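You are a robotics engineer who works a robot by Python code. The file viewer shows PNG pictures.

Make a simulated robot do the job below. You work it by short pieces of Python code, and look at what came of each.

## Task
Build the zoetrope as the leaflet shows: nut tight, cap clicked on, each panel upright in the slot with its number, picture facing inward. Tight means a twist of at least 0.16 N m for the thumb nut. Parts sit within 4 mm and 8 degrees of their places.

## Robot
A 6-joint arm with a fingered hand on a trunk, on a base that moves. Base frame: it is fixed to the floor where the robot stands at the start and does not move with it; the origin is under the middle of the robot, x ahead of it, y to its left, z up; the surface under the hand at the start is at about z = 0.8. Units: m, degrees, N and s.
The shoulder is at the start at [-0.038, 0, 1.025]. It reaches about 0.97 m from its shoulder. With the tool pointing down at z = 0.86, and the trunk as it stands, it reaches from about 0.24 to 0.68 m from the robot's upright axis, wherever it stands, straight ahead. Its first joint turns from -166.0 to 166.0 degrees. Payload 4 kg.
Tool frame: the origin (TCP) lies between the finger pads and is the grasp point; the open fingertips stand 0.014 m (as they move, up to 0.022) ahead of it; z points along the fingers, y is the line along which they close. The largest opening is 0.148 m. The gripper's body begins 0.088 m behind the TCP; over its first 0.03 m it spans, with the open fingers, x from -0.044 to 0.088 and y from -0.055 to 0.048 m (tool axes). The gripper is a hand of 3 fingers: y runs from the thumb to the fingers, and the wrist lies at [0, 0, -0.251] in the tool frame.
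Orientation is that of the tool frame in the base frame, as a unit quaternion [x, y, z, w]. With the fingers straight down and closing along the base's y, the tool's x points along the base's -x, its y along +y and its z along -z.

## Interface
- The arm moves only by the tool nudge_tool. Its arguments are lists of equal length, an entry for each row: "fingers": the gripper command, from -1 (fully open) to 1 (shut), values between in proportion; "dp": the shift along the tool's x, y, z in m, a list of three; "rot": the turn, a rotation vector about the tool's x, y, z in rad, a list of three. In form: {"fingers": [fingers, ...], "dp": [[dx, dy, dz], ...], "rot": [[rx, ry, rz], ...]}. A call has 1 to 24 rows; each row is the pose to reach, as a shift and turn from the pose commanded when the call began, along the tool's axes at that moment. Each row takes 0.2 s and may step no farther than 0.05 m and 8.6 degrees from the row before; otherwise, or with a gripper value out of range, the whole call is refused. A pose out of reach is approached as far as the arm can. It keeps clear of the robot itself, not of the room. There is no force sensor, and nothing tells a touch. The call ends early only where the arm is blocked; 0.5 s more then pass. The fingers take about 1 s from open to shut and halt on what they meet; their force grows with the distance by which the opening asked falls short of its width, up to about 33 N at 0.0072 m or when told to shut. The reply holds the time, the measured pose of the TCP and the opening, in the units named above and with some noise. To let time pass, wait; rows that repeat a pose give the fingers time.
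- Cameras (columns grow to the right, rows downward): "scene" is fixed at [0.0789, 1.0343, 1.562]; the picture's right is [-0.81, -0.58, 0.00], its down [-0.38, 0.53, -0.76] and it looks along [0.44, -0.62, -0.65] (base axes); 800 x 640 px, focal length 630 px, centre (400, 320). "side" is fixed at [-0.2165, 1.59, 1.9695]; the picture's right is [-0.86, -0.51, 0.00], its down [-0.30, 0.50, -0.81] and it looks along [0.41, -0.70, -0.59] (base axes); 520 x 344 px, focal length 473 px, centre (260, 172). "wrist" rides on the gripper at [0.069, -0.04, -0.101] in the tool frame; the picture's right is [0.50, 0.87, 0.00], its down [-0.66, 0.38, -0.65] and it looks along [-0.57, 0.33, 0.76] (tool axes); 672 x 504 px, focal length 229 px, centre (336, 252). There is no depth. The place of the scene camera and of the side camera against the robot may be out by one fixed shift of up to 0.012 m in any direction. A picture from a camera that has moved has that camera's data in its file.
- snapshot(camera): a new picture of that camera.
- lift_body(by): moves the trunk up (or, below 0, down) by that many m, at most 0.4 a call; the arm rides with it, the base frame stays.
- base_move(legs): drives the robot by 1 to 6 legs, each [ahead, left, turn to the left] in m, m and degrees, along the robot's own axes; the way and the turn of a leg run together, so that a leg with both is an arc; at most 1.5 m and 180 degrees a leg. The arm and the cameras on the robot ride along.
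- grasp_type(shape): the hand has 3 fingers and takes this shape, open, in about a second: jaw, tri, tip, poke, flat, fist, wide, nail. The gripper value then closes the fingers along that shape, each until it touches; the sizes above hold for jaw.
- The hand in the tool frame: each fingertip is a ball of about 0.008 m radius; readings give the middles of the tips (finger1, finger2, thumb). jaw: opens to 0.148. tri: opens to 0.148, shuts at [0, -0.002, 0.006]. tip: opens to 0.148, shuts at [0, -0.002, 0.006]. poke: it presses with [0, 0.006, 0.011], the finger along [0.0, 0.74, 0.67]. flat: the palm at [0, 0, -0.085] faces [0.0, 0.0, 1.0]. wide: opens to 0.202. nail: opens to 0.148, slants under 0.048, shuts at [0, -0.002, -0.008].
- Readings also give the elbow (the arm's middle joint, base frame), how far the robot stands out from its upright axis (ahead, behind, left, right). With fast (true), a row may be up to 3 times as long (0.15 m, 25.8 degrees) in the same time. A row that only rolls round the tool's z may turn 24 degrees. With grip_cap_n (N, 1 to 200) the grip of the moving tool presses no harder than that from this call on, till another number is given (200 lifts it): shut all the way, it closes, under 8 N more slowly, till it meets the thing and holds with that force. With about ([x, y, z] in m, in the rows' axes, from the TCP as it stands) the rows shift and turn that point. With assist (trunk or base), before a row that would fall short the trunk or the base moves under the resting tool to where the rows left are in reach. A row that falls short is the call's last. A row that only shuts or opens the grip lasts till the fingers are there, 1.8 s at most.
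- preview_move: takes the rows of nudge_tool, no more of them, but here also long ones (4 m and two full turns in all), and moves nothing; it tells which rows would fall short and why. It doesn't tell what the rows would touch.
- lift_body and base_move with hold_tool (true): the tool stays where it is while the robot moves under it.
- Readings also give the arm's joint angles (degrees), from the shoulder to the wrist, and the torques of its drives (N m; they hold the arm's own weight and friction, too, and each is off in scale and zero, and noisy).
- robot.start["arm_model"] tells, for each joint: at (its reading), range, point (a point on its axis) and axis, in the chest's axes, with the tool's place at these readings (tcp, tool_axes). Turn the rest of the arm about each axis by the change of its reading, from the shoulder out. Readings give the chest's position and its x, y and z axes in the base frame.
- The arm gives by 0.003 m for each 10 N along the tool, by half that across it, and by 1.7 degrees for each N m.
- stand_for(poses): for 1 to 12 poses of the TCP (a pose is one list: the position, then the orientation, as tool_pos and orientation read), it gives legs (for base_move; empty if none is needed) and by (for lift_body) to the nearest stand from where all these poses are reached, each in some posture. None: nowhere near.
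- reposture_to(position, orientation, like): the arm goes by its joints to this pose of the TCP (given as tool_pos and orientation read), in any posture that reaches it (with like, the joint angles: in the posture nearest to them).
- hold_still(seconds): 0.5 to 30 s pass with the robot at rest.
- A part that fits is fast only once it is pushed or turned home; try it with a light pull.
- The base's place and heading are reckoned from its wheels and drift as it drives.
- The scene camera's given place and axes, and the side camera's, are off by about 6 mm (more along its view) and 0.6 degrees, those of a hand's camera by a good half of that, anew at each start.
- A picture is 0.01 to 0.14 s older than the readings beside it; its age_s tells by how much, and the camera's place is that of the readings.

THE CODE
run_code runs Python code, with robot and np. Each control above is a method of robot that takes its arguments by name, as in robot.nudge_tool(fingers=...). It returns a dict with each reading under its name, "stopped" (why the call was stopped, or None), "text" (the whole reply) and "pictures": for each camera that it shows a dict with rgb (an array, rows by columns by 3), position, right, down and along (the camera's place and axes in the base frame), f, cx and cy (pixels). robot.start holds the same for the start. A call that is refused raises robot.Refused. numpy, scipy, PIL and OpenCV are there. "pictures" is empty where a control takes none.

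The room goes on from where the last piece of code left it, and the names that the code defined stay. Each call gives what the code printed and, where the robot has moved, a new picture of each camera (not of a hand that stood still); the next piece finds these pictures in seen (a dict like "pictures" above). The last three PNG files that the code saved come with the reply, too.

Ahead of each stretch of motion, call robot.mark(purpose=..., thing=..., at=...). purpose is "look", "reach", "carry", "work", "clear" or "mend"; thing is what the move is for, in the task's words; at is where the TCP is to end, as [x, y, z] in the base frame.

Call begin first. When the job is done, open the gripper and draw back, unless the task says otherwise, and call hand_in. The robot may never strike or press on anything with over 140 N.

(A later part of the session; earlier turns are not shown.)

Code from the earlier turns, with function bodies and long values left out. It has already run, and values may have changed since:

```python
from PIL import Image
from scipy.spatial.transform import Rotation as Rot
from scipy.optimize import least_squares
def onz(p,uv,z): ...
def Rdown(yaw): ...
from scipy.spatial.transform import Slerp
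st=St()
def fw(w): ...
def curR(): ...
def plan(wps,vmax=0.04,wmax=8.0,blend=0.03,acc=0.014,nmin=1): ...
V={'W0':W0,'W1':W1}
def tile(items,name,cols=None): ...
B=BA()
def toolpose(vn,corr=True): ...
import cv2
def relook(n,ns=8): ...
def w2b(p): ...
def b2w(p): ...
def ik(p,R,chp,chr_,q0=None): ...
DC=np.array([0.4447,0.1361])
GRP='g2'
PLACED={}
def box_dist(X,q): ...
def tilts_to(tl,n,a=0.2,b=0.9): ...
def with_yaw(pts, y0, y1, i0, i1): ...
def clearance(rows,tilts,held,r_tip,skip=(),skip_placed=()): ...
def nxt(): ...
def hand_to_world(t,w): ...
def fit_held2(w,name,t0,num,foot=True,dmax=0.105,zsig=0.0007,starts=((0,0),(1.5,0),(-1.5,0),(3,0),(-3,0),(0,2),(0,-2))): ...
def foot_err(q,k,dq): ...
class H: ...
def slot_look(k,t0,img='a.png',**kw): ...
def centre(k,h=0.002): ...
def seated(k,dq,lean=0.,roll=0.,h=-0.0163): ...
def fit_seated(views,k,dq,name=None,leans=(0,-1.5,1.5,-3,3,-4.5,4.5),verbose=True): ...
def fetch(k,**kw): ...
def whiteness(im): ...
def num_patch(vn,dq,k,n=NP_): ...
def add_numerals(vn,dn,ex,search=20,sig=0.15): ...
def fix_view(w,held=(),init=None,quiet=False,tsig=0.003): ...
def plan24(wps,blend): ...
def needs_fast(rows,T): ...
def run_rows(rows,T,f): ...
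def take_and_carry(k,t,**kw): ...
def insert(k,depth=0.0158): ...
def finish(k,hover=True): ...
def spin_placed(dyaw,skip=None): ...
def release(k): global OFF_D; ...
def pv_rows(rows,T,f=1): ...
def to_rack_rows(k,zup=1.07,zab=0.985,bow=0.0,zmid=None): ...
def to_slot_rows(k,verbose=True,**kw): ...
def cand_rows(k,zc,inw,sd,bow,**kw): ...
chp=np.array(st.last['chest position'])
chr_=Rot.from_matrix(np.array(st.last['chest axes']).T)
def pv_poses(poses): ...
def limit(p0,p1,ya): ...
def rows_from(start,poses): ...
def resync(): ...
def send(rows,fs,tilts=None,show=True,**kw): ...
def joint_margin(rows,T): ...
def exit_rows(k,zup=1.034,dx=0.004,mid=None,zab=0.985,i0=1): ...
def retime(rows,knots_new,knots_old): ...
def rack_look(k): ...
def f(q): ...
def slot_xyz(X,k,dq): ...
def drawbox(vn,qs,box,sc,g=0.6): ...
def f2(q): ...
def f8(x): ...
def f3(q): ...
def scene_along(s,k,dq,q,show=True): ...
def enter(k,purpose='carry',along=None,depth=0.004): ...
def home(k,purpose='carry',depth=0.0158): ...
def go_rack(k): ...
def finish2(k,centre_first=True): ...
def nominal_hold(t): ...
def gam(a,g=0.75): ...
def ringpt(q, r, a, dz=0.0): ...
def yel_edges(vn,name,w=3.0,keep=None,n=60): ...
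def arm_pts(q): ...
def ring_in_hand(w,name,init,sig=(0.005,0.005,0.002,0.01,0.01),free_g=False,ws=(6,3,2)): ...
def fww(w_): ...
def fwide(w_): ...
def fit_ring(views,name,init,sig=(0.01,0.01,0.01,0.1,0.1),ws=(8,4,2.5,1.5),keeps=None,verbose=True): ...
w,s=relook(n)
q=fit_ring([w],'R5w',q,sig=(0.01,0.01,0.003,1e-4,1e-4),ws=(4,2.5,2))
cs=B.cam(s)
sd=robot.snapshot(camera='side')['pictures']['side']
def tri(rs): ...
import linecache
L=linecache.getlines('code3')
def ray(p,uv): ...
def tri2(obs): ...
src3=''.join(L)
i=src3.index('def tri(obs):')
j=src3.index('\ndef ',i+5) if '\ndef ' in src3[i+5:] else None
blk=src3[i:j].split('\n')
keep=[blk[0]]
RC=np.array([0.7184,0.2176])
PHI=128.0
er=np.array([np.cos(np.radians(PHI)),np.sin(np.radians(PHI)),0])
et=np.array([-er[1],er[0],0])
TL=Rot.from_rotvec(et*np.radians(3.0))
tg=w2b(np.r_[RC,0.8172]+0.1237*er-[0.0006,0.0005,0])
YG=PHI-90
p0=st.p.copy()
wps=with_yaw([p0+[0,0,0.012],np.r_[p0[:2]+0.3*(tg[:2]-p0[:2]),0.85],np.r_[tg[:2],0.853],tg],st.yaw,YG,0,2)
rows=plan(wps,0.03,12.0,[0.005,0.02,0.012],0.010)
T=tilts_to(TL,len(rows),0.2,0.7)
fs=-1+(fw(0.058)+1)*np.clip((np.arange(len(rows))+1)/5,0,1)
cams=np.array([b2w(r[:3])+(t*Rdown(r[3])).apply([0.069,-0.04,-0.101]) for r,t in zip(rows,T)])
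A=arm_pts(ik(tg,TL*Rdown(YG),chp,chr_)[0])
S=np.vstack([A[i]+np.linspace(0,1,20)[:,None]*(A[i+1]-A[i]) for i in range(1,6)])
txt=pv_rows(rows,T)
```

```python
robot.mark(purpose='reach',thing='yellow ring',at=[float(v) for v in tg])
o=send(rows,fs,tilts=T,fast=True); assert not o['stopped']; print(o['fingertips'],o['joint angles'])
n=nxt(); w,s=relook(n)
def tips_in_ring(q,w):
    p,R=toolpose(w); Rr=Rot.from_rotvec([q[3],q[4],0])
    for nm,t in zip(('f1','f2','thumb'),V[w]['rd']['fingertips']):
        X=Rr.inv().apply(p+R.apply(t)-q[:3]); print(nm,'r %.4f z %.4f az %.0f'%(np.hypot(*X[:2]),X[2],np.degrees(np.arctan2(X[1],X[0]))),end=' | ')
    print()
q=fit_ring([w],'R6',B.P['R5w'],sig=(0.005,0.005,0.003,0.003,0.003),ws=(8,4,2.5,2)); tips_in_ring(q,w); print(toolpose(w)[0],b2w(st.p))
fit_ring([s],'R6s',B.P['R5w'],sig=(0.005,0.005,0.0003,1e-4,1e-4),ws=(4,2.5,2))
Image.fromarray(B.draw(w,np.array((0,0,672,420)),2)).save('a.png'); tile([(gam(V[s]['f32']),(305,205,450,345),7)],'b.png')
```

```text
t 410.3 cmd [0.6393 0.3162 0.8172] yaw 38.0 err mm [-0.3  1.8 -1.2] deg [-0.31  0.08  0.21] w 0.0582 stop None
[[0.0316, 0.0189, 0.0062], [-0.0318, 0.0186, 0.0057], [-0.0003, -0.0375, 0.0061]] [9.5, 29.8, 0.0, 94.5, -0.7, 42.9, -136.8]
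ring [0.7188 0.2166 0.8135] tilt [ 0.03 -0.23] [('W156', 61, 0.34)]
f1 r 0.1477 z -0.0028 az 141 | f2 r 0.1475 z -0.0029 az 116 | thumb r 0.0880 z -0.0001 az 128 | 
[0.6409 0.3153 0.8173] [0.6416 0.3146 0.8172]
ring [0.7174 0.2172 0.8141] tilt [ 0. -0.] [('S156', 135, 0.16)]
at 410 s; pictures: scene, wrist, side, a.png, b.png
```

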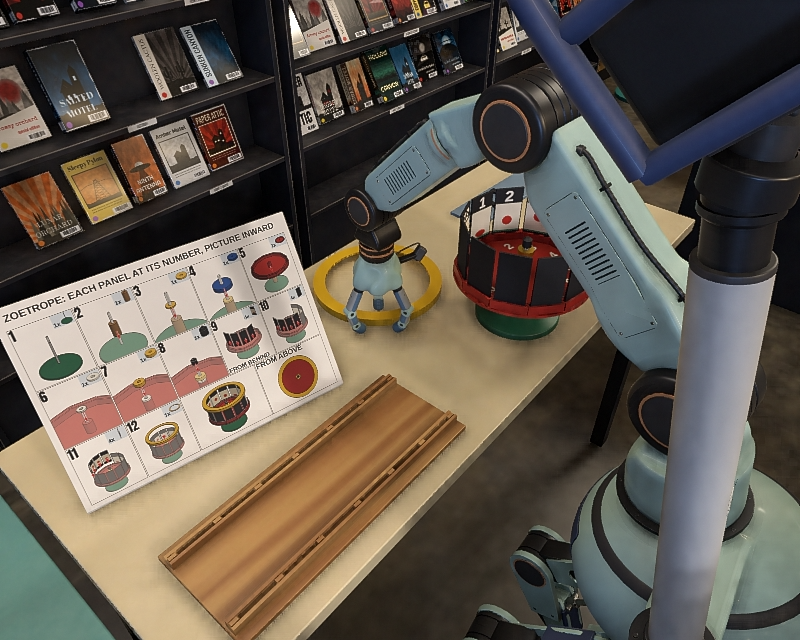

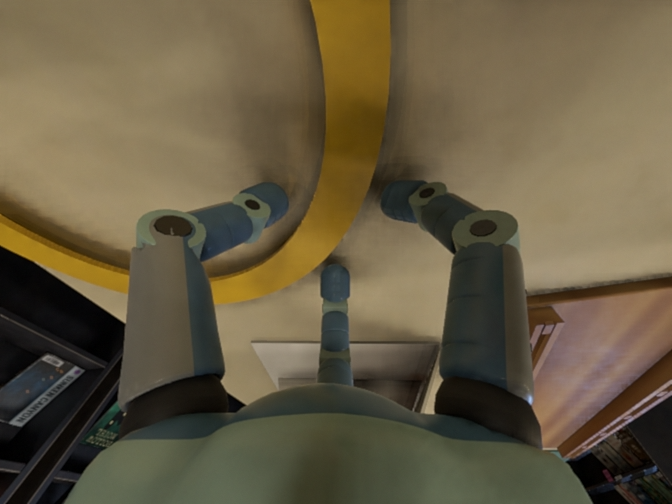

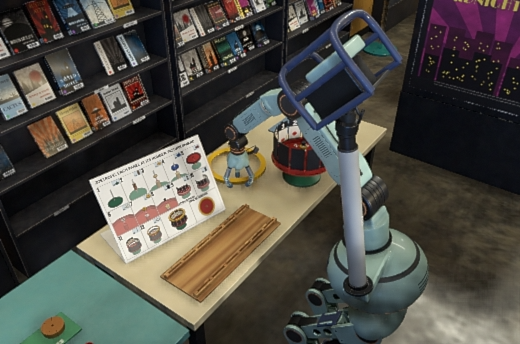

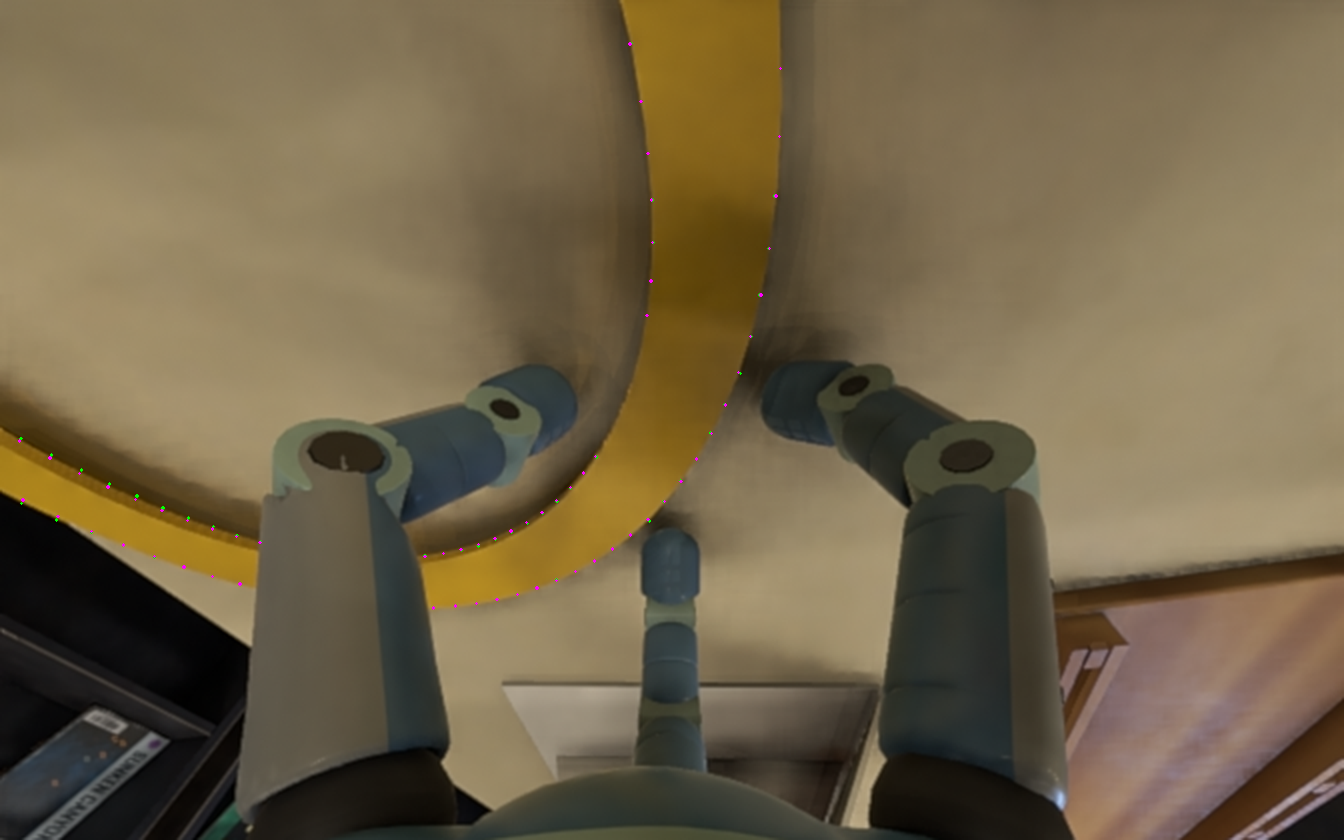

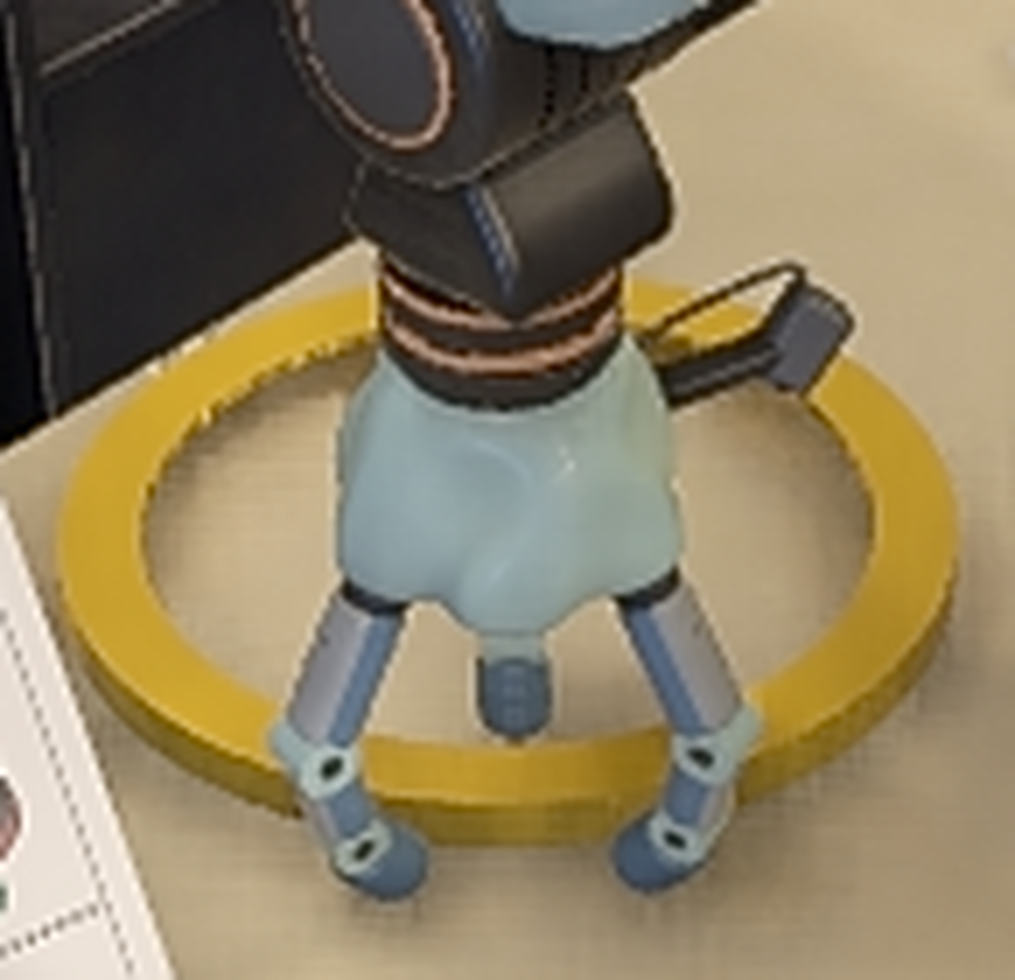

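```python
p1=st.p-0.0012*er-[0,0,0.0012]
robot.mark(purpose='reach',thing='yellow ring',at=[float(v) for v in p1])
o=send(np.array([np.r_[p1,st.yaw]]*3),[fw(0.052),1,1],grip_cap_n=25); print(o['fingertips'],o['joint torques'])
n=nxt(); w,s=relook(n)
qs=fit_ring([s],'R7s',B.P['R6s'],sig=(0.005,0.005,0.005,0.05,0.05),ws=(8,4,2.5,2))
q=fit_ring([w],'R7',np.r_[B.P['R6'][:2],qs[2:]],sig=(0.005,0.005,0.005,0.03,0.03),ws=(8,4,2.5,2)); tips_in_ring(q,w); print(toolpose(w)[0],b2w(st.p))
Image.fromarray(B.draw(w,np.array((0,0,672,420)),2)).save('a.png'); tile([(gam(V[s]['f32']),(305,205,450,345),7)],'b.png')
```

```text
t 412.0 cmd [0.64   0.3152 0.816 ] yaw 38.0 err mm [-0.2  2.1 -1.5] deg [0.02 0.2  0.32] w 0.0293 stop None
[[0.0042, 0.0062, -0.0022], [-0.0071, 0.0073, -0.0006], [-0.0007, -0.0185, 0.003]] [0.66, -30.84, 0.41, -6.77, -0.11, -0.12, -0.07]
ring [0.7211 0.2191 0.8179] tilt [1.22 0.01] [('S157', 50, 0.25)]
ring [0.7199 0.2175 0.8184] tilt [ 1.   -0.19] [('W157', 18, 0.34)]
f1 r 0.1319 z -0.0030 az 130 | f2 r 0.1330 z -0.0049 az 126 | thumb r 0.1068 z -0.0068 az 128 | 
[0.6415 0.3155 0.815 ] [0.6424 0.3136 0.816 ]
at 412 s; pictures: scene, wrist, side, a.png, b.png
```

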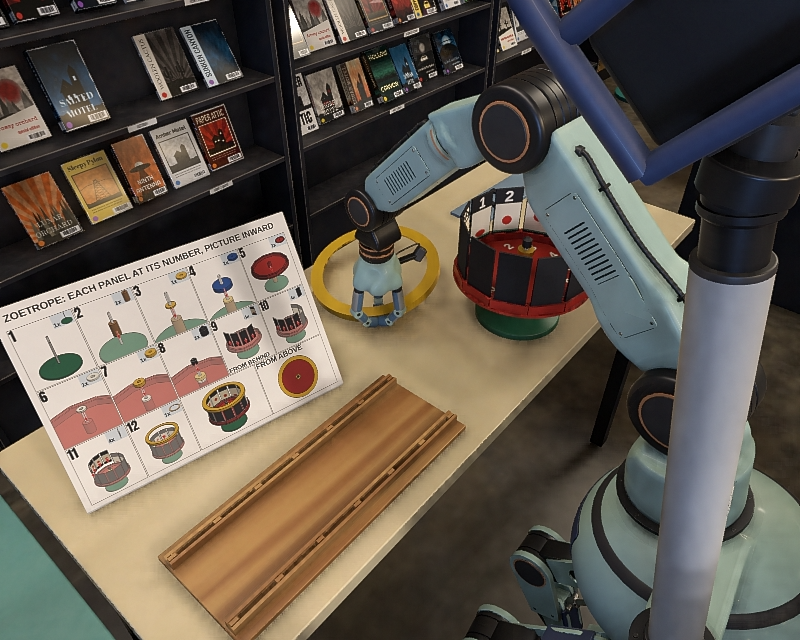

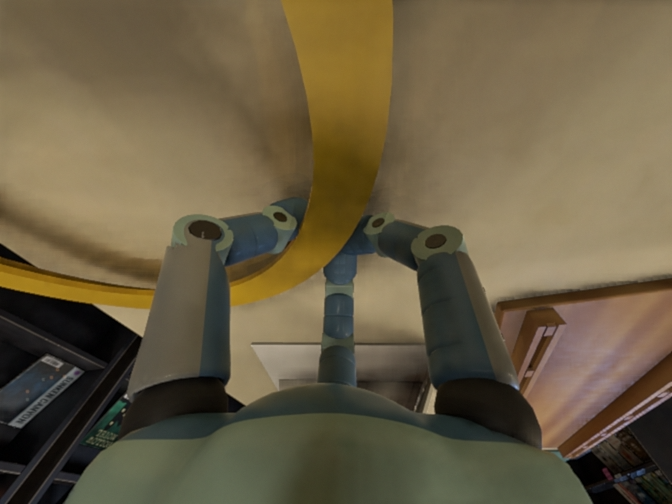

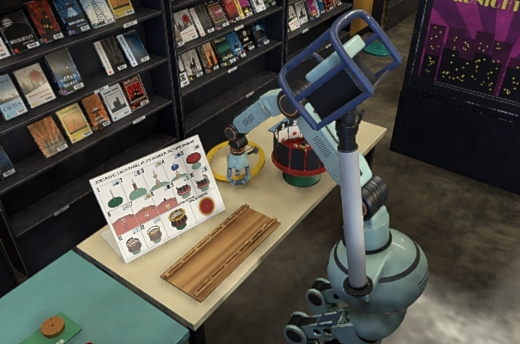

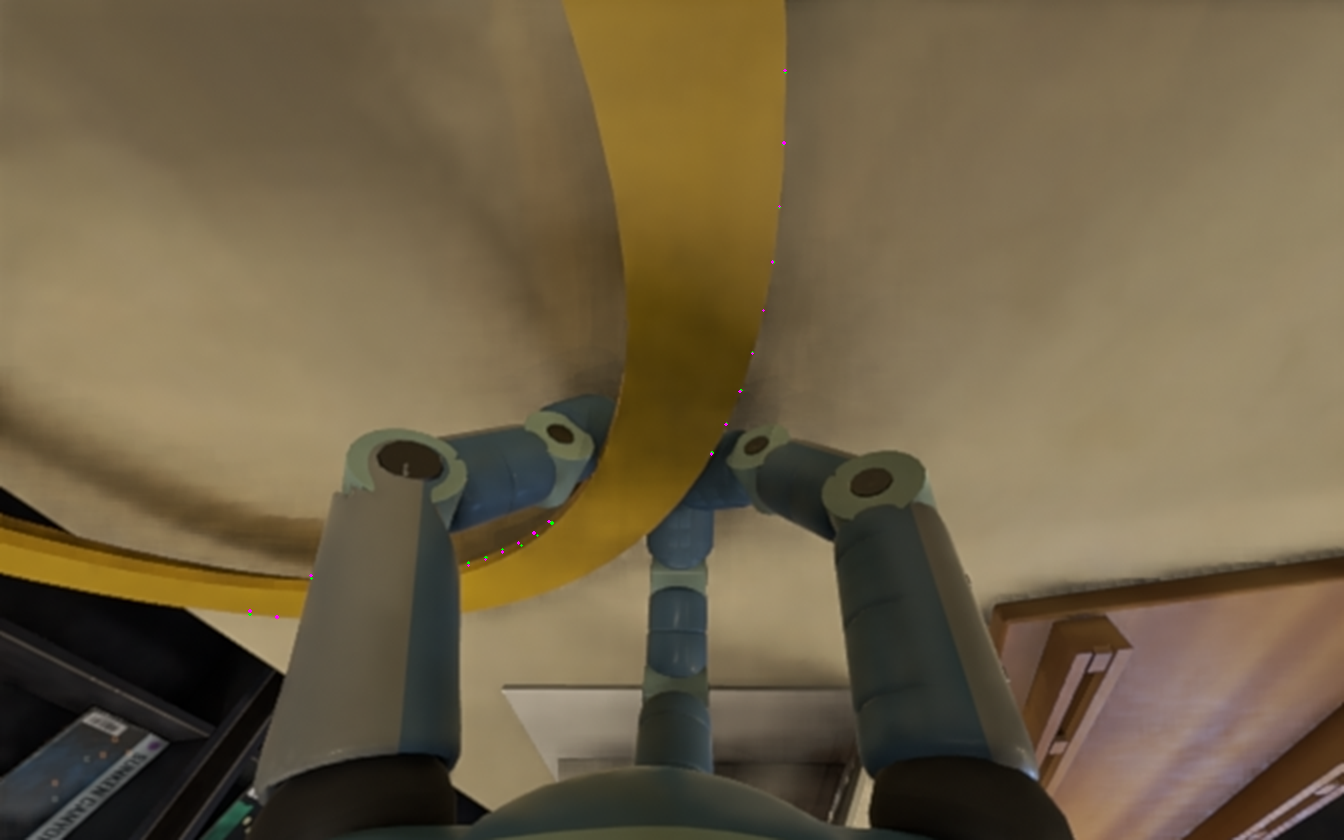

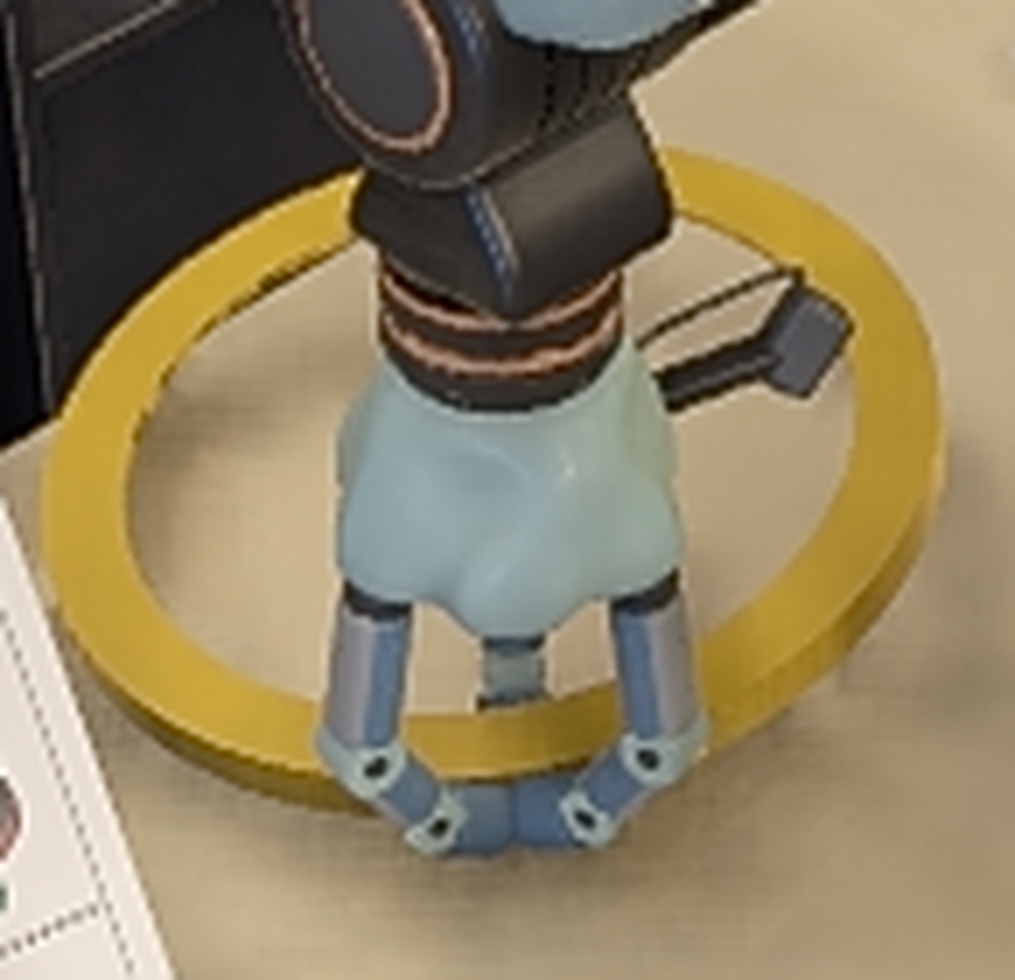

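```python
def yellow_pts(vn,box=None):
    a=V[vn]['f32']; m=((a[...,0]>70)&(a[...,2]<0.42*a[...,0])&(a[...,1]>0.6*a[...,0])).astype(np.uint8)
    if box is not None: mm=np.zeros_like(m); mm[box[1]:box[3],box[0]:box[2]]=1; m*=mm
    m=cv2.erode(m,np.ones((2,2),np.uint8)); y,x=np.nonzero(m); return np.stack([x,y],1)+0.0
def coarse_ring(vns,boxes,init):
    P=[(B.cam(v),yellow_pts(v,b)[::(3 if v[0]=='S' else 60)]) for v,b in zip(vns,boxes)]
    def f(q):
        Rr=Rot.from_rotvec([q[3],q[4],0]); out=[]
        for c,u in P:
            d=c['along']+np.outer(u[:,0]-c['cx'],c['right'])/c['f']+np.outer(u[:,1]-c['cy'],c['down'])/c['f']; d=Rr.inv().apply(d); o=Rr.inv().apply(c['position']-q[:3])
            X=o+d*((-0.002-o[2])/d[:,2])[:,None]; out.append((np.hypot(X[:,0],X[:,1])-0.119)*1000)
        return np.concatenate(out)
    return least_squares(f,init,loss='soft_l1',f_scale=10,x_scale=[1e-3]*3+[1e-2]*2).x
q0=coarse_ring([s,w],[(305,215,445,330),(0,0,400,320)],np.r_[0.715,0.218,0.84,-0.15,-0.05]); print(q0,np.degrees(q0[3:]))
qs=fit_ring([s],'R7s',q0,ws=(12,8,4,2.5,2)); q=fit_ring([s,w],'R7',qs,ws=(10,6,4,2.5,2)); tips_in_ring(q,w)
nz=Rot.from_rotvec([q[3],q[4],0]).apply([0,0,1]); print('normal along er,et deg',np.degrees(np.arcsin([nz@er,nz@et])))
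Z=ringpt(q,0.13,np.linspace(0,2*np.pi,72),0.0143); print('skirt low/high',Z[:,2].min(),Z[:,2].max(),np.degrees(np.linspace(0,2*np.pi,72)[Z[:,2].argmin()]))
Image.fromarray(B.draw(w,np.array((0,0,672,420)),2)).save('a.png'); Image.fromarray(B.draw(s,np.array((305,205,450,345)),7)).save('b.png')
tile([(gam(V[w]['f32'],0.6),(240,170,420,300),7)],'c.png')
```

```text
[ 0.7228  0.2188  0.8401 -0.2039  0.0039] [-11.6823   0.2226]
ring [0.7229 0.2198 0.8408] tilt [-12.     1.05] [('S157', 122, 0.17)]
ring [0.7231 0.22   0.841 ] tilt [-11.82   0.95] [('S157', 120, 0.16), ('W157', 39, 0.35)]
f1 r 0.1342 z -0.0051 az 131 | f2 r 0.1353 z -0.0050 az 126 | thumb r 0.1100 z -0.0120 az 129 | 
normal along er,et deg [ 8.7023 -7.9955]
skirt low/high 0.8003144050308472 0.8537352358489145 86.19718309859155
at 412 s; pictures: a.png, b.png, c.png
```

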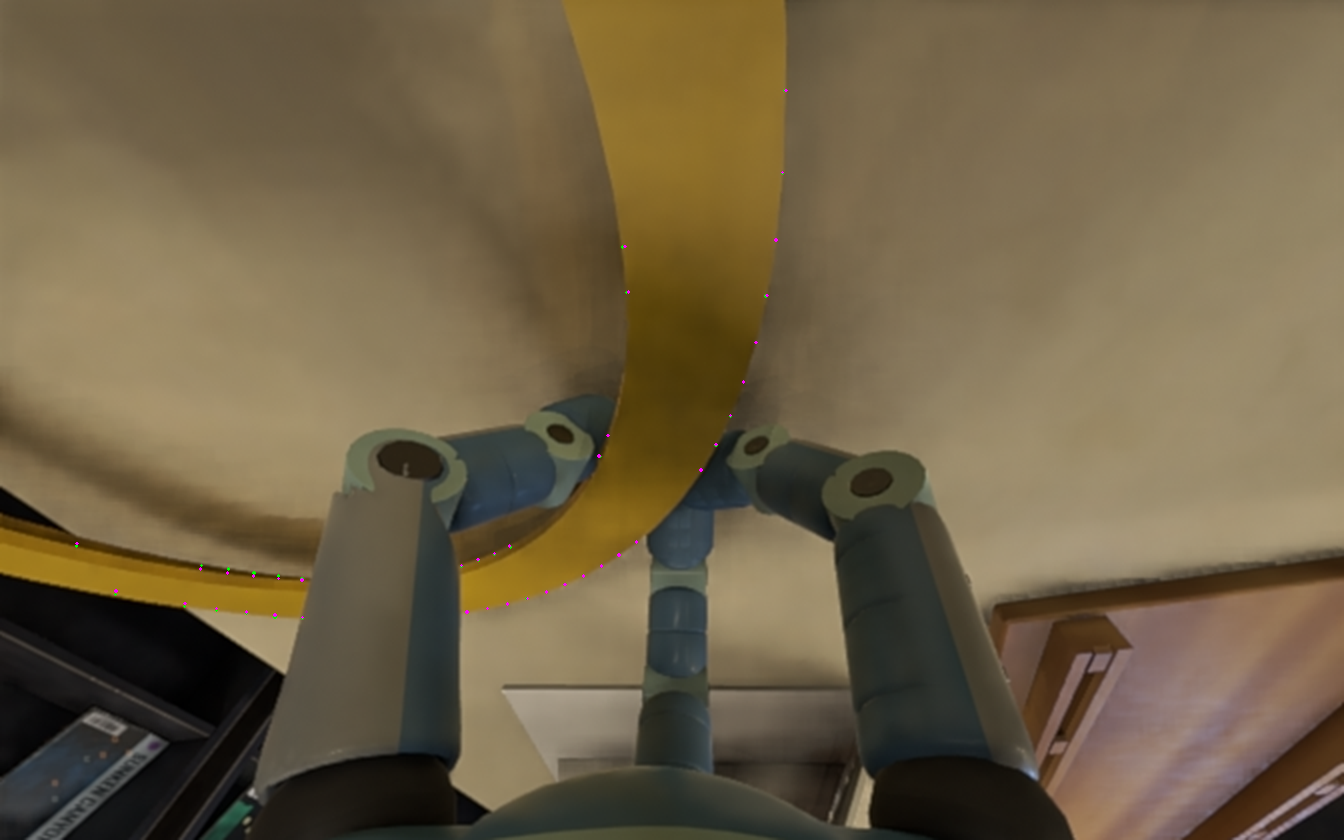

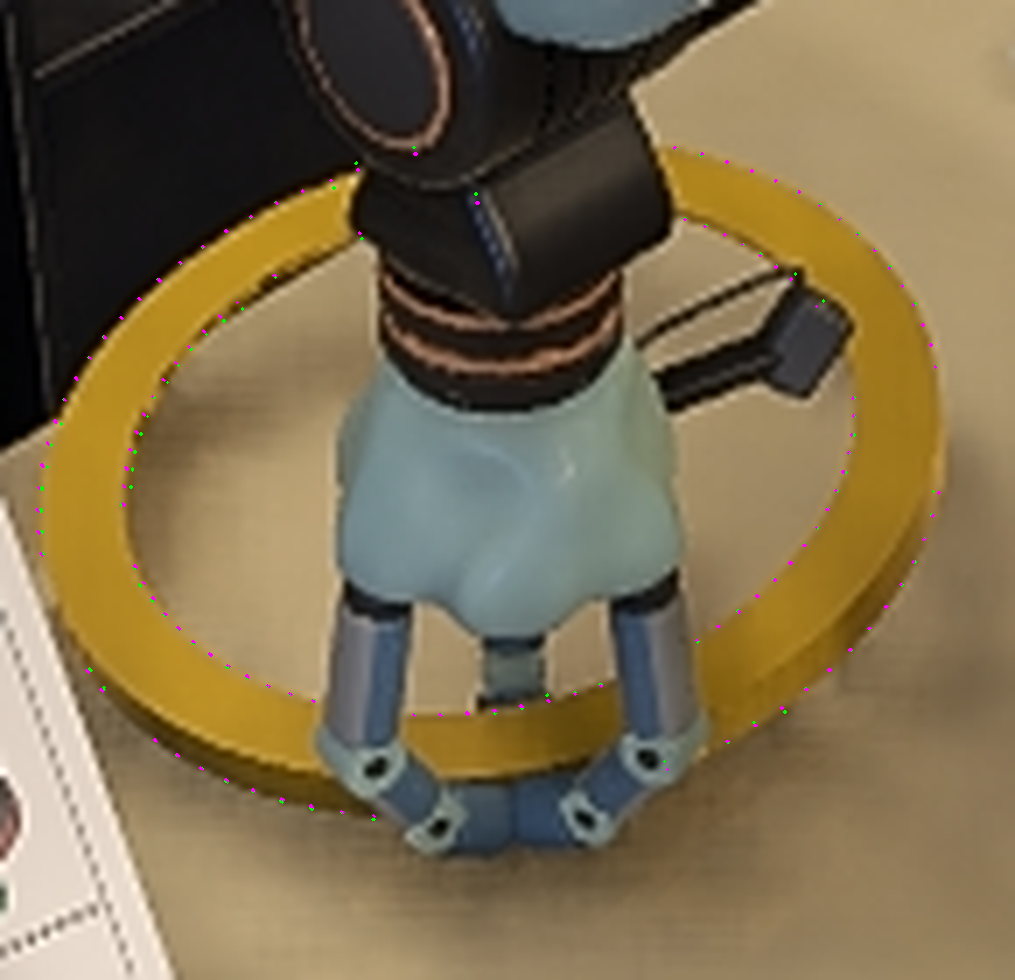

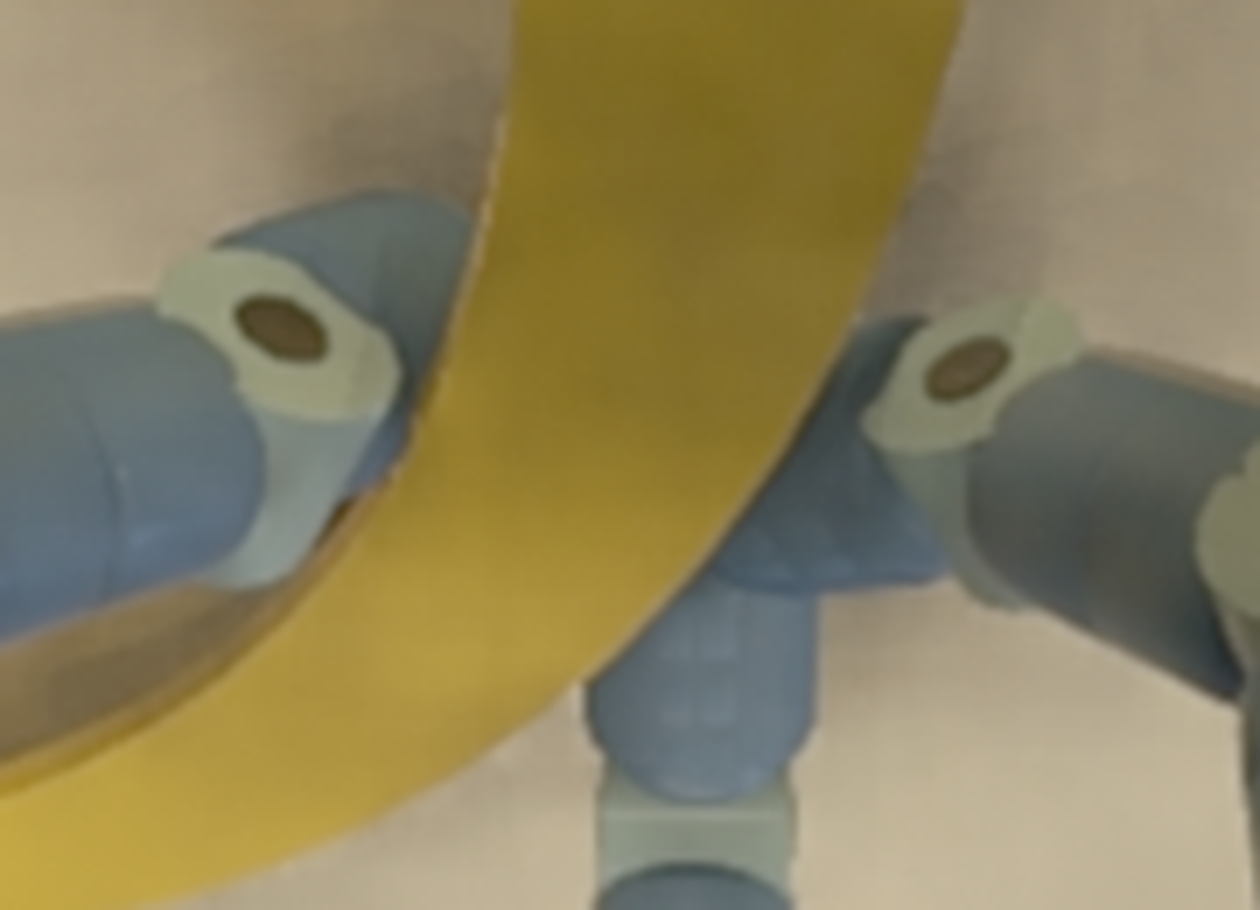

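```python
G=Rot.from_rotvec([0,0,B.P[GRP][2]])
def ring_cmd(q,centre,dyaw=0.0,tilt=(0,0)):
    """command that brings the held ring (now at q) to centre, level, turned by dyaw about its axis"""
    dR=Rot.from_rotvec([tilt[0],tilt[1],0])*Rot.from_rotvec([0,0,np.radians(dyaw)])*Rot.from_rotvec([q[3],q[4],0]).inv()
    pn=w2b(np.array(centre)+dR.apply(b2w(st.p)-q[:3])); Rn=G.inv()*dR*G*curR()
    # split into a turn about the vertical and a tilt
    zt=Rn.apply([0,0,-1.]); ax=np.cross([0,0,1.],zt); tl=Rot.from_rotvec(ax/max(np.linalg.norm(ax),1e-9)*np.arcsin(np.linalg.norm(ax)))
    x=(tl.inv()*Rn).apply([-1,0,0]); ya=np.degrees(np.arctan2(x[1],x[0])); ref=st.yaw+dyaw; ya=ref+(ya-ref+180)%360-180
    return pn,ya,Rn*Rdown(ya).inv()
pn,ya,tl=ring_cmd(q,q[:3]); pn=st.p+[0,0,0.04]
fr=np.array([0.08,0.25,0.5,0.75,0.93,1.0]); sl=Slerp([0,1],Rot.concatenate([st.tilt,tl]))
rows=np.array([np.r_[st.p+(pn-st.p)*f,st.yaw+(ya-st.yaw)*f] for f in fr]); T=[sl(f) for f in fr]
print(np.round(rows[-1],3),np.degrees(tl.as_rotvec()),joint_margin(rows,T),needs_fast(rows,T)); assert pv_rows(rows,T).startswith('every')
robot.mark(purpose='carry',thing='yellow ring',at=[0.475,0.257,1.005])
q_before=q.copy(); p_before=st.p.copy()
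o=send(rows,[1]*len(rows),tilts=T); print(o['fingertips'],o['joint torques'])
n=nxt(); w,s=relook(n)
q0=coarse_ring([s,w],[(300,195,450,325),(0,0,400,330)],np.r_[0.725,0.217,0.86,0,0]); print(q0,np.degrees(q0[3:]))
qs=fit_ring([s],'R8s',q0,ws=(12,8,4,2.5,2)); q=fit_ring([s,w],'R8',qs,ws=(10,6,4,2.5,2)); tips_in_ring(q,w)
Image.fromarray(B.draw(w,np.array((0,0,672,420)),2)).save('a.png'); Image.fromarray(B.draw(s,np.array((300,190,450,335)),7)).save('b.png')
```

```text
[ 0.64   0.315  0.856 37.789] [ 9.4503 -2.8289 -0.    ] (np.float64(60.0), np.float64(18.7)) False
t 413.5 cmd [0.64   0.3152 0.856 ] yaw 37.8 err mm [0.4 0.9 0.6] deg [0.18 0.17 0.19] w 0.0211 stop None
[[0.0035, 0.0038, 0.0003], [-0.008, 0.0047, 0.0012], [0.0005, -0.0113, 0.0011]] [1.27, -29.86, 0.36, -6.73, 0.08, -0.01, -0.08]
[ 0.7184  0.2173  0.9082 -0.3594 -0.0899] [-20.5903  -5.1489]
ring [0.7134 0.2242 0.9147] tilt [-22.04  -5.21] [('S158', 124, 0.19)]
ring [0.716  0.2213 0.9125] tilt [-22.11  -6.03] [('S158', 127, 0.36), ('W158', 38, 0.23)]
f1 r 0.1351 z -0.0101 az 128 | f2 r 0.1359 z -0.0073 az 123 | thumb r 0.1218 z -0.0167 az 126 |
at 414 s; pictures: scene, wrist, side, a.png, b.png
```

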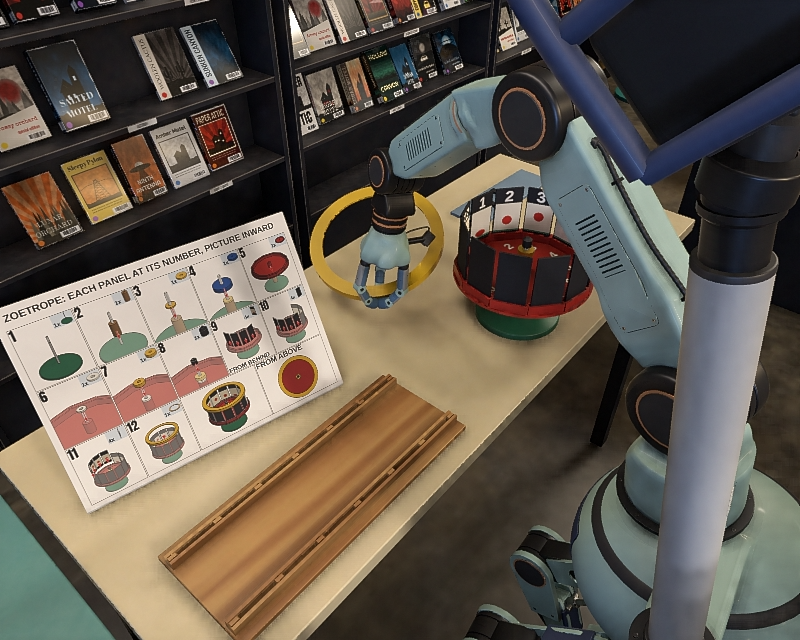

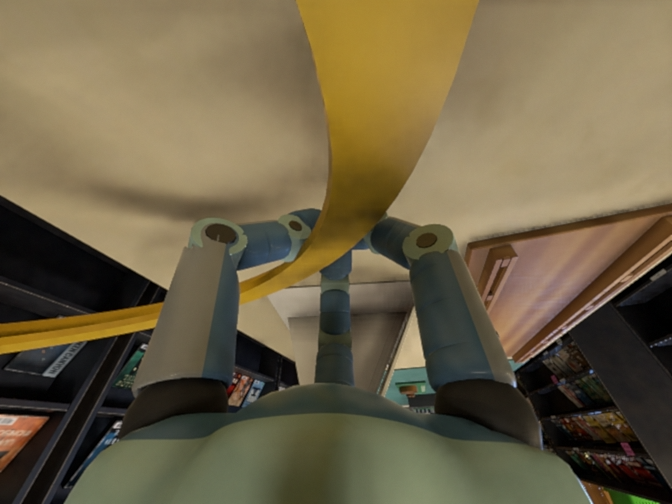

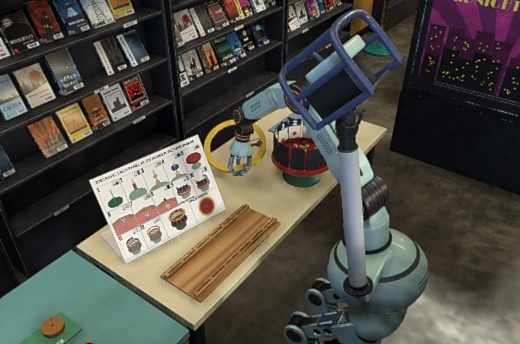

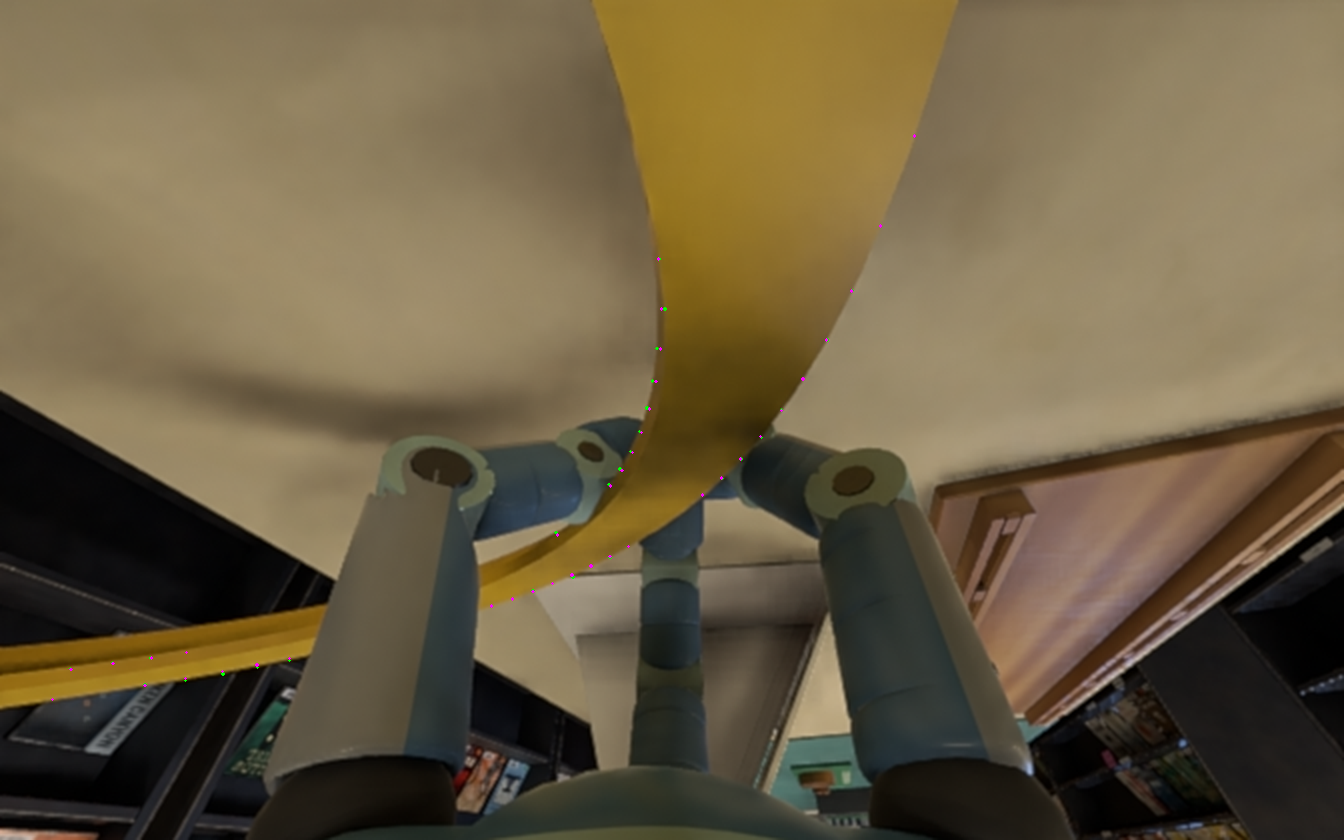

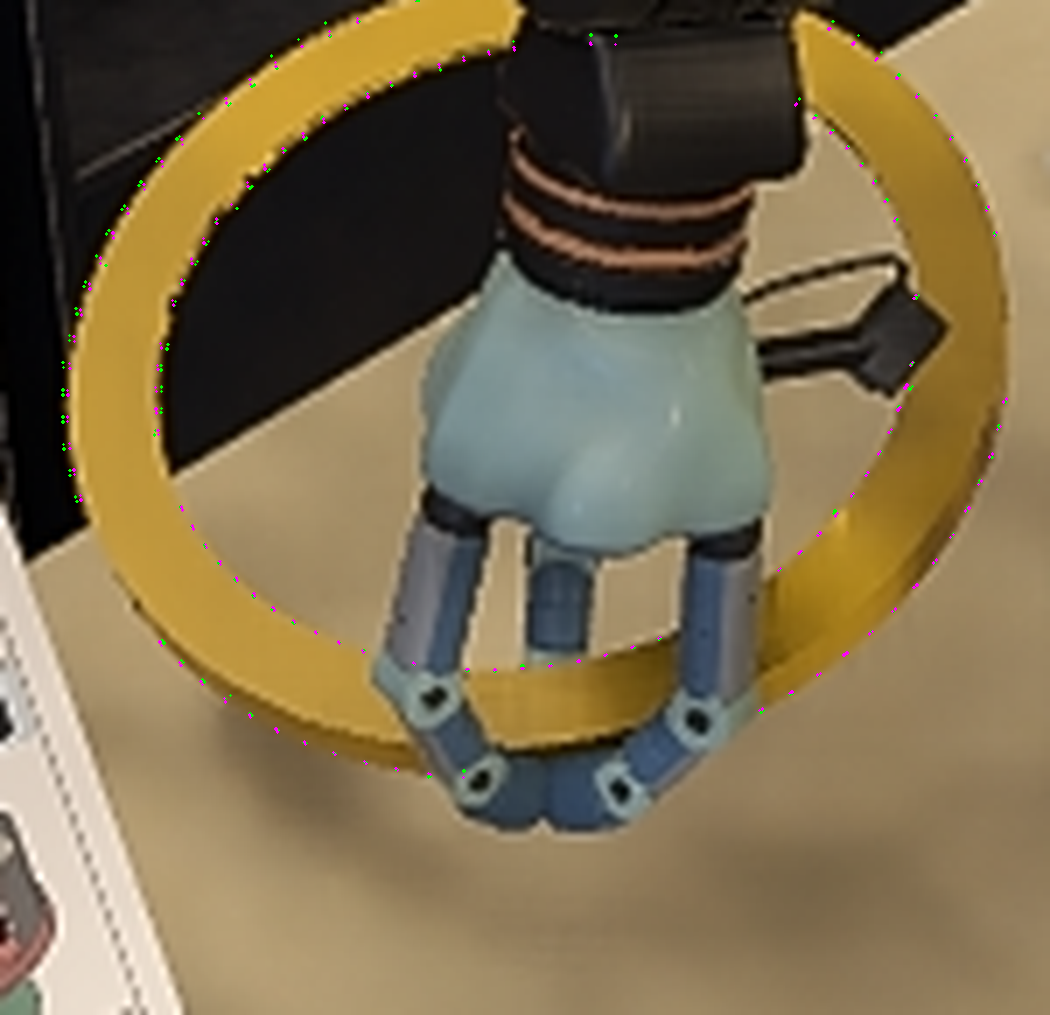

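```python
def knuckles(w,pxs,xoff=0.009):
    c=B.cam(w); p,R=toolpose(w); out=[]
    for u in pxs:
        d=R.inv().apply(ray(c,u)); o=R.inv().apply(c['position']-p); X=o+d*(xoff-o[0])/d[0]; out.append([0,X[1],X[2]])
    return np.array(out)
print('now',knuckles(w,[(296,226),(220,234)]),V[w]['rd']['fingertips'][2])
print('W157',knuckles('W157',[(280,217),(204,230)]),V['W157']['rd']['fingertips'][2])
print('W156',knuckles('W156',[(252,204),(173,226)]),V['W156']['rd']['fingertips'][2])
print('W149',knuckles('W149',[(266,211),(191,229)]),V['W149']['rd']['fingertips'][2])
print('W147',knuckles('W147',[(298,223),(231,238)]),V['W147']['rd']['fingertips'][2])
for k in range(0,80):
    rd=V['W%d'%k].get('rd',{})
    if rd and rd.get('width',1)<0.06 : print(k,rd['shape'],rd['width'],np.round(np.array(rd['fingertips'])*1000).astype(int).tolist())
```

```text
now [[ 0.     -0.0251 -0.0146]
 [ 0.     -0.0502 -0.0376]] [0.0005, -0.0113, 0.0011]
W157 [[ 0.     -0.0331 -0.0133]
 [ 0.     -0.055  -0.0387]] [-0.0007, -0.0185, 0.003]
W156 [[ 0.     -0.0459 -0.0131]
 [ 0.     -0.0628 -0.042 ]] [-0.0003, -0.0375, 0.0061]
W149 [[ 0.     -0.0396 -0.0135]
 [ 0.     -0.0583 -0.0404]] [0.0003, -0.0296, 0.0058]
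W147 [[ 0.     -0.0245 -0.0118]
 [ 0.     -0.0465 -0.0375]] [0.0001, -0.0108, 0.0062]
2 jaw 0.0538 [[25, 14, 4], [-26, 14, 4], [0, -33, 6]]
3 jaw 0.059 [[33, 19, 6], [-33, 19, 6], [0, -38, 6]]
4 jaw 0.059 [[33, 19, 6], [-33, 19, 6], [0, -38, 6]]
5 jaw 0.0217 [[16, 9, 5], [-18, 11, 6], [0, -17, 6]]
6 jaw 0.021 [[15, 9, 5], [-18, 10, 6], [0, -15, 6]]
7 jaw 0.021 [[15, 9, 5], [-18, 10, 6], [0, -15, 6]]
8 jaw 0.0211 [[16, 10, 5], [-17, 11, 6], [0, -15, 5]]
9 jaw 0.0215 [[16, 10, 5], [-18, 10, 5], [1, -16, 6]]
11 nail 0.0394 [[22, 13, -9], [-23, 12, -9], [0, -29, -8]]
12 nail 0.039 [[24, 14, -8], [-23, 15, -8], [0, -27, -9]]
13 nail 0.0282 [[17, 10, -8], [-18, 12, -8], [0, -21, -7]]
14 nail 0.0091 [[9, 5, -8], [-10, 6, -8], [0, -12, -9]]
15 nail 0.0364 [[24, 13, -8], [-23, 13, -9], [0, -27, -8]]
16 nail 0.0275 [[18, 12, -9], [-18, 10, -8], [0, -20, -8]]
17 nail 0.0214 [[16, 9, -8], [-16, 9, -8], [0, -18, -8]]
18 nail 0.0207 [[16, 9, -8], [-15, 8, -8], [0, -20, -8]]
19 nail 0.0207 [[16, 9, -8], [-15, 8, -8], [0, -20, -8]]
20 nail 0.0211 [[16, 8, -8], [-15, 8, -9], [0, -19, -8]]
21 nail 0.0211 [[16, 8, -9], [-17, 9, -8], [0, -17, -8]]
25 jaw 0.0498 [[29, 18, 5], [-30, 18, 6], [0, -30, 5]]
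26 jaw 0.0498 [[29, 18, 5], [-30, 18, 6], [0, -30, 5]]
27 jaw 0.0498 [[29, 18, 5], [-30, 18, 6], [0, -30, 5]]
29 jaw 0.0514 [[27, 16, 5], [-28, 16, 5], [0, -34, 6]]
30 jaw 0.0519 [[27, 16, 5], [-28, 16, 5], [0, -34, 6]]
31 jaw 0.0223 [[15, 8, 4], [-14, 7, 4], [0, -13, 4]]
32 jaw 0.0223 [[15, 8, 4], [-15, 7, 4], [0, -13, 4]]
33 jaw 0.022 [[16, 7, 4], [-15, 7, 4], [-1, -14, 5]]
34 jaw 0.0221 [[16, 7, 4], [-16, 7, 3], [-1, -14, 5]]
36 nail 0.0363 [[21, 13, -8], [-22, 13, -8], [0, -28, -8]]
37 nail 0.0353 [[22, 13, -9], [-22, 13, -8], [0, -25, -8]]
38 nail 0.0181 [[15, 8, -9], [-13, 8, -8], [0, -18, -8]]
39 nail 0.0 [[7, 4, -7], [-6, 3, -6], [0, -7, -7]]
41 jaw 0.0391 [[22, 13, 4], [-23, 13, 6], [0, -26, 6]]
42 jaw 0.0393 [[23, 13, 5], [-23, 14, 6], [0, -26, 6]]
43 jaw 0.0234 [[17, 11, 6], [-18, 11, 6], [0, -18, 6]]
44 jaw 0.0145 [[11, 6, 4], [-15, 9, 5], [0, -10, 5]]
46 nail 0.0354 [[22, 12, -8], [-22, 12, -8], [0, -26, -8]]
47 nail 0.0214 [[14, 8, -9], [-16, 8, -8], [0, -18, -10]]
48 nail 0.0199 [[14, 8, -9], [-14, 8, -9], [0, -18, -10]]
49 nail 0.0195 [[14, 8, -9], [-14, 8, -8], [0, -18, -10]]
50 nail 0.0188 [[13, 7, -8], [-14, 7, -8], [0, -19, -9]]
51 nail 0.0185 [[14, 7, -8], [-13, 8, -8], [0, -18, -8]]
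52 nail 0.0194 [[14, 8, -9], [-16, 8, -8], [1, -18, -10]]
54 jaw 0.0425 [[21, 12, 4], [-21, 11, 4], [0, -28, 5]]
55 jaw 0.051 [[29, 18, 6], [-30, 16, 6], [1, -34, 6]]
56 jaw 0.0358 [[18, 10, 2], [-17, 9, 3], [0, -21, 4]]
57 jaw 0.0344 [[18, 10, 2], [-17, 10, 4], [0, -21, 4]]
58 jaw 0.0344 [[18, 10, 2], [-17, 10, 4], [0, -21, 4]]
59 jaw 0.0345 [[17, 12, 3], [-17, 10, 4], [0, -21, 4]]
60 jaw 0.0354 [[18, 11, 3], [-17, 11, 2], [0, -20, 4]]
61 jaw 0.0358 [[18, 11, 3], [-18, 10, 2], [0, -21, 3]]
62 jaw 0.0347 [[17, 12, 3], [-17, 11, 3], [0, -19, 4]]
63 jaw 0.0208 [[15, 9, 7], [-17, 10, 6], [0, -18, 6]]
64 jaw 0.0246 [[16, 10, 6], [-19, 10, 5], [0, -18, 6]]
65 jaw 0.0243 [[15, 10, 6], [-18, 10, 4], [0, -19, 6]]
66 jaw 0.0252 [[18, 2, 4], [-14, 14, 4], [0, -19, 5]]
67 jaw 0.0252 [[17, 1, 4], [-14, 16, 3], [0, -18, 5]]
68 jaw 0.0257 [[17, 11, 6], [-18, 12, 6], [0, -22, 6]]
69 jaw 0.022 [[16, 8, 5], [-15, 9, 6], [1, -19, 6]]
70 jaw 0.0155 [[11, 7, 4], [-12, 8, 6], [0, -14, 5]]
71 jaw 0.0154 [[12, 7, 5], [-12, 8, 6], [0, -14, 5]]
72 jaw 0.0154 [[12, 7, 5], [-12, 8, 6], [0, -14, 5]]
73 jaw 0.0148 [[11, 7, 5], [-12, 8, 6], [0, -14, 5]]
74 jaw 0.0144 [[10, 6, 4], [-12, 7, 6], [1, -11, 5]]
75 jaw 0.0156 [[11, 6, 4], [-11, 8, 4], [0, -11, 4]]
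76 jaw 0.0166 [[11, 7, 3], [-10, 7, 4], [0, -11, 4]]
77 jaw 0.015 [[13, 8, 6], [-13, 9, 6], [-1, -14, 5]]
78 jaw 0.0443 [[26, 15, 7], [-26, 15, 6], [0, -29, 6]]
79 jaw 0.0443 [[26, 15, 7], [-26, 15, 6], [0, -29, 6]]
at 414 s; pictures: none, as the robot has not moved
```

```python
def arm_clear(rows,T):
    q_=np.array(st.last['joint angles'],float); out=[]
    for r,t in zip(rows,T):
        R_=t*Rdown(r[3]); q_,_=ik(r[:3],R_,chp,chr_,q0=q_); A=arm_pts(q_); A=np.vstack([A,r[:3]+R_.apply([0,0,-0.09])])
        S=np.vstack([A[i]+np.linspace(0,1,12)[:,None]*(A[i+1]-A[i]) for i in range(1,7)])
        cam=r[:3]+R_.apply([0.075,-0.044,-0.105])
        dr=lambda X:np.hypot(np.maximum(np.linalg.norm(X[...,:2]-DC,axis=-1)-0.127,0),np.maximum(X[...,2]-1.01,0))
        lf=np.array([0.594,0.47,0.8])+np.linspace(0,1,12)[:,None]*np.array([0.128,-0.03,0.278])
        out.append([dr(S).min(),dr(cam),cam[2],np.linalg.norm(S[:,None]-lf[None],axis=-1).min(),*q_[[4,5,6]]])
    return np.round(np.array(out),3)
q=B.P['R8'].copy(); pT,RT=toolpose(w); th=pT+RT.apply(V[w]['rd']['fingertips'][2])
def lay(centre_xy,tilt,zth=0.8115):
    dR=Rot.from_rotvec([tilt[0],tilt[1],0])*Rot.from_rotvec([q[3],q[4],0]).inv(); z=zth-dR.apply(th-q[:3])[2]
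    return ring_cmd(q,np.r_[centre_xy,z],0,tilt),np.r_[centre_xy,z,tilt]
for tilt in (np.radians([0,0]),-et[:2]*np.radians(2.0),-et[:2]*np.radians(2.0)-er[:2]*np.radians(-3.0)):
    (pn,ya,tl),qn=lay([0.724,0.245],tilt); Z=ringpt(qn,0.13,np.linspace(0,2*np.pi,72),0.0143)
    print(np.round(pn,4),round(ya,1),np.round(np.degrees(tl.as_rotvec()),1),'skirt',Z[:,2].min().round(4),Z[:,2].max().round(4),round(np.degrees(np.linspace(0,2*np.pi,72)[Z[:,2].argmin()])),arm_clear([np.r_[pn,ya]],[tl]))
print(arm_clear([np.r_[st.p,st.yaw]],[st.tilt]), st.last['joint angles'])
```

```text
[0.6445 0.3519 0.8185] 36.7 [31.6  2.9  0. ] skirt 0.8139 0.8139 0 [[   0.094    0.066    0.867    0.155   35.29    66.976 -165.77 ]]
[0.6443 0.3521 0.8188] 36.4 [33.2  4.   0. ] skirt 0.8051 0.8142 309 [[   0.093    0.067    0.865    0.157   35.701   69.385 -165.386]]
[0.644  0.3518 0.8188] 35.7 [31.4  6.1 -0. ] skirt 0.8018 0.8181 5 [[   0.102    0.069    0.87     0.154   32.861   70.529 -161.65 ]]
[[   0.114    0.051    0.945    0.156   16.495   50.874 -153.309]] [15.5, 27.9, 0.0, 91.6, 16.6, 51.2, -153.6]
at 414 s; pictures: none, as the robot has not moved
```

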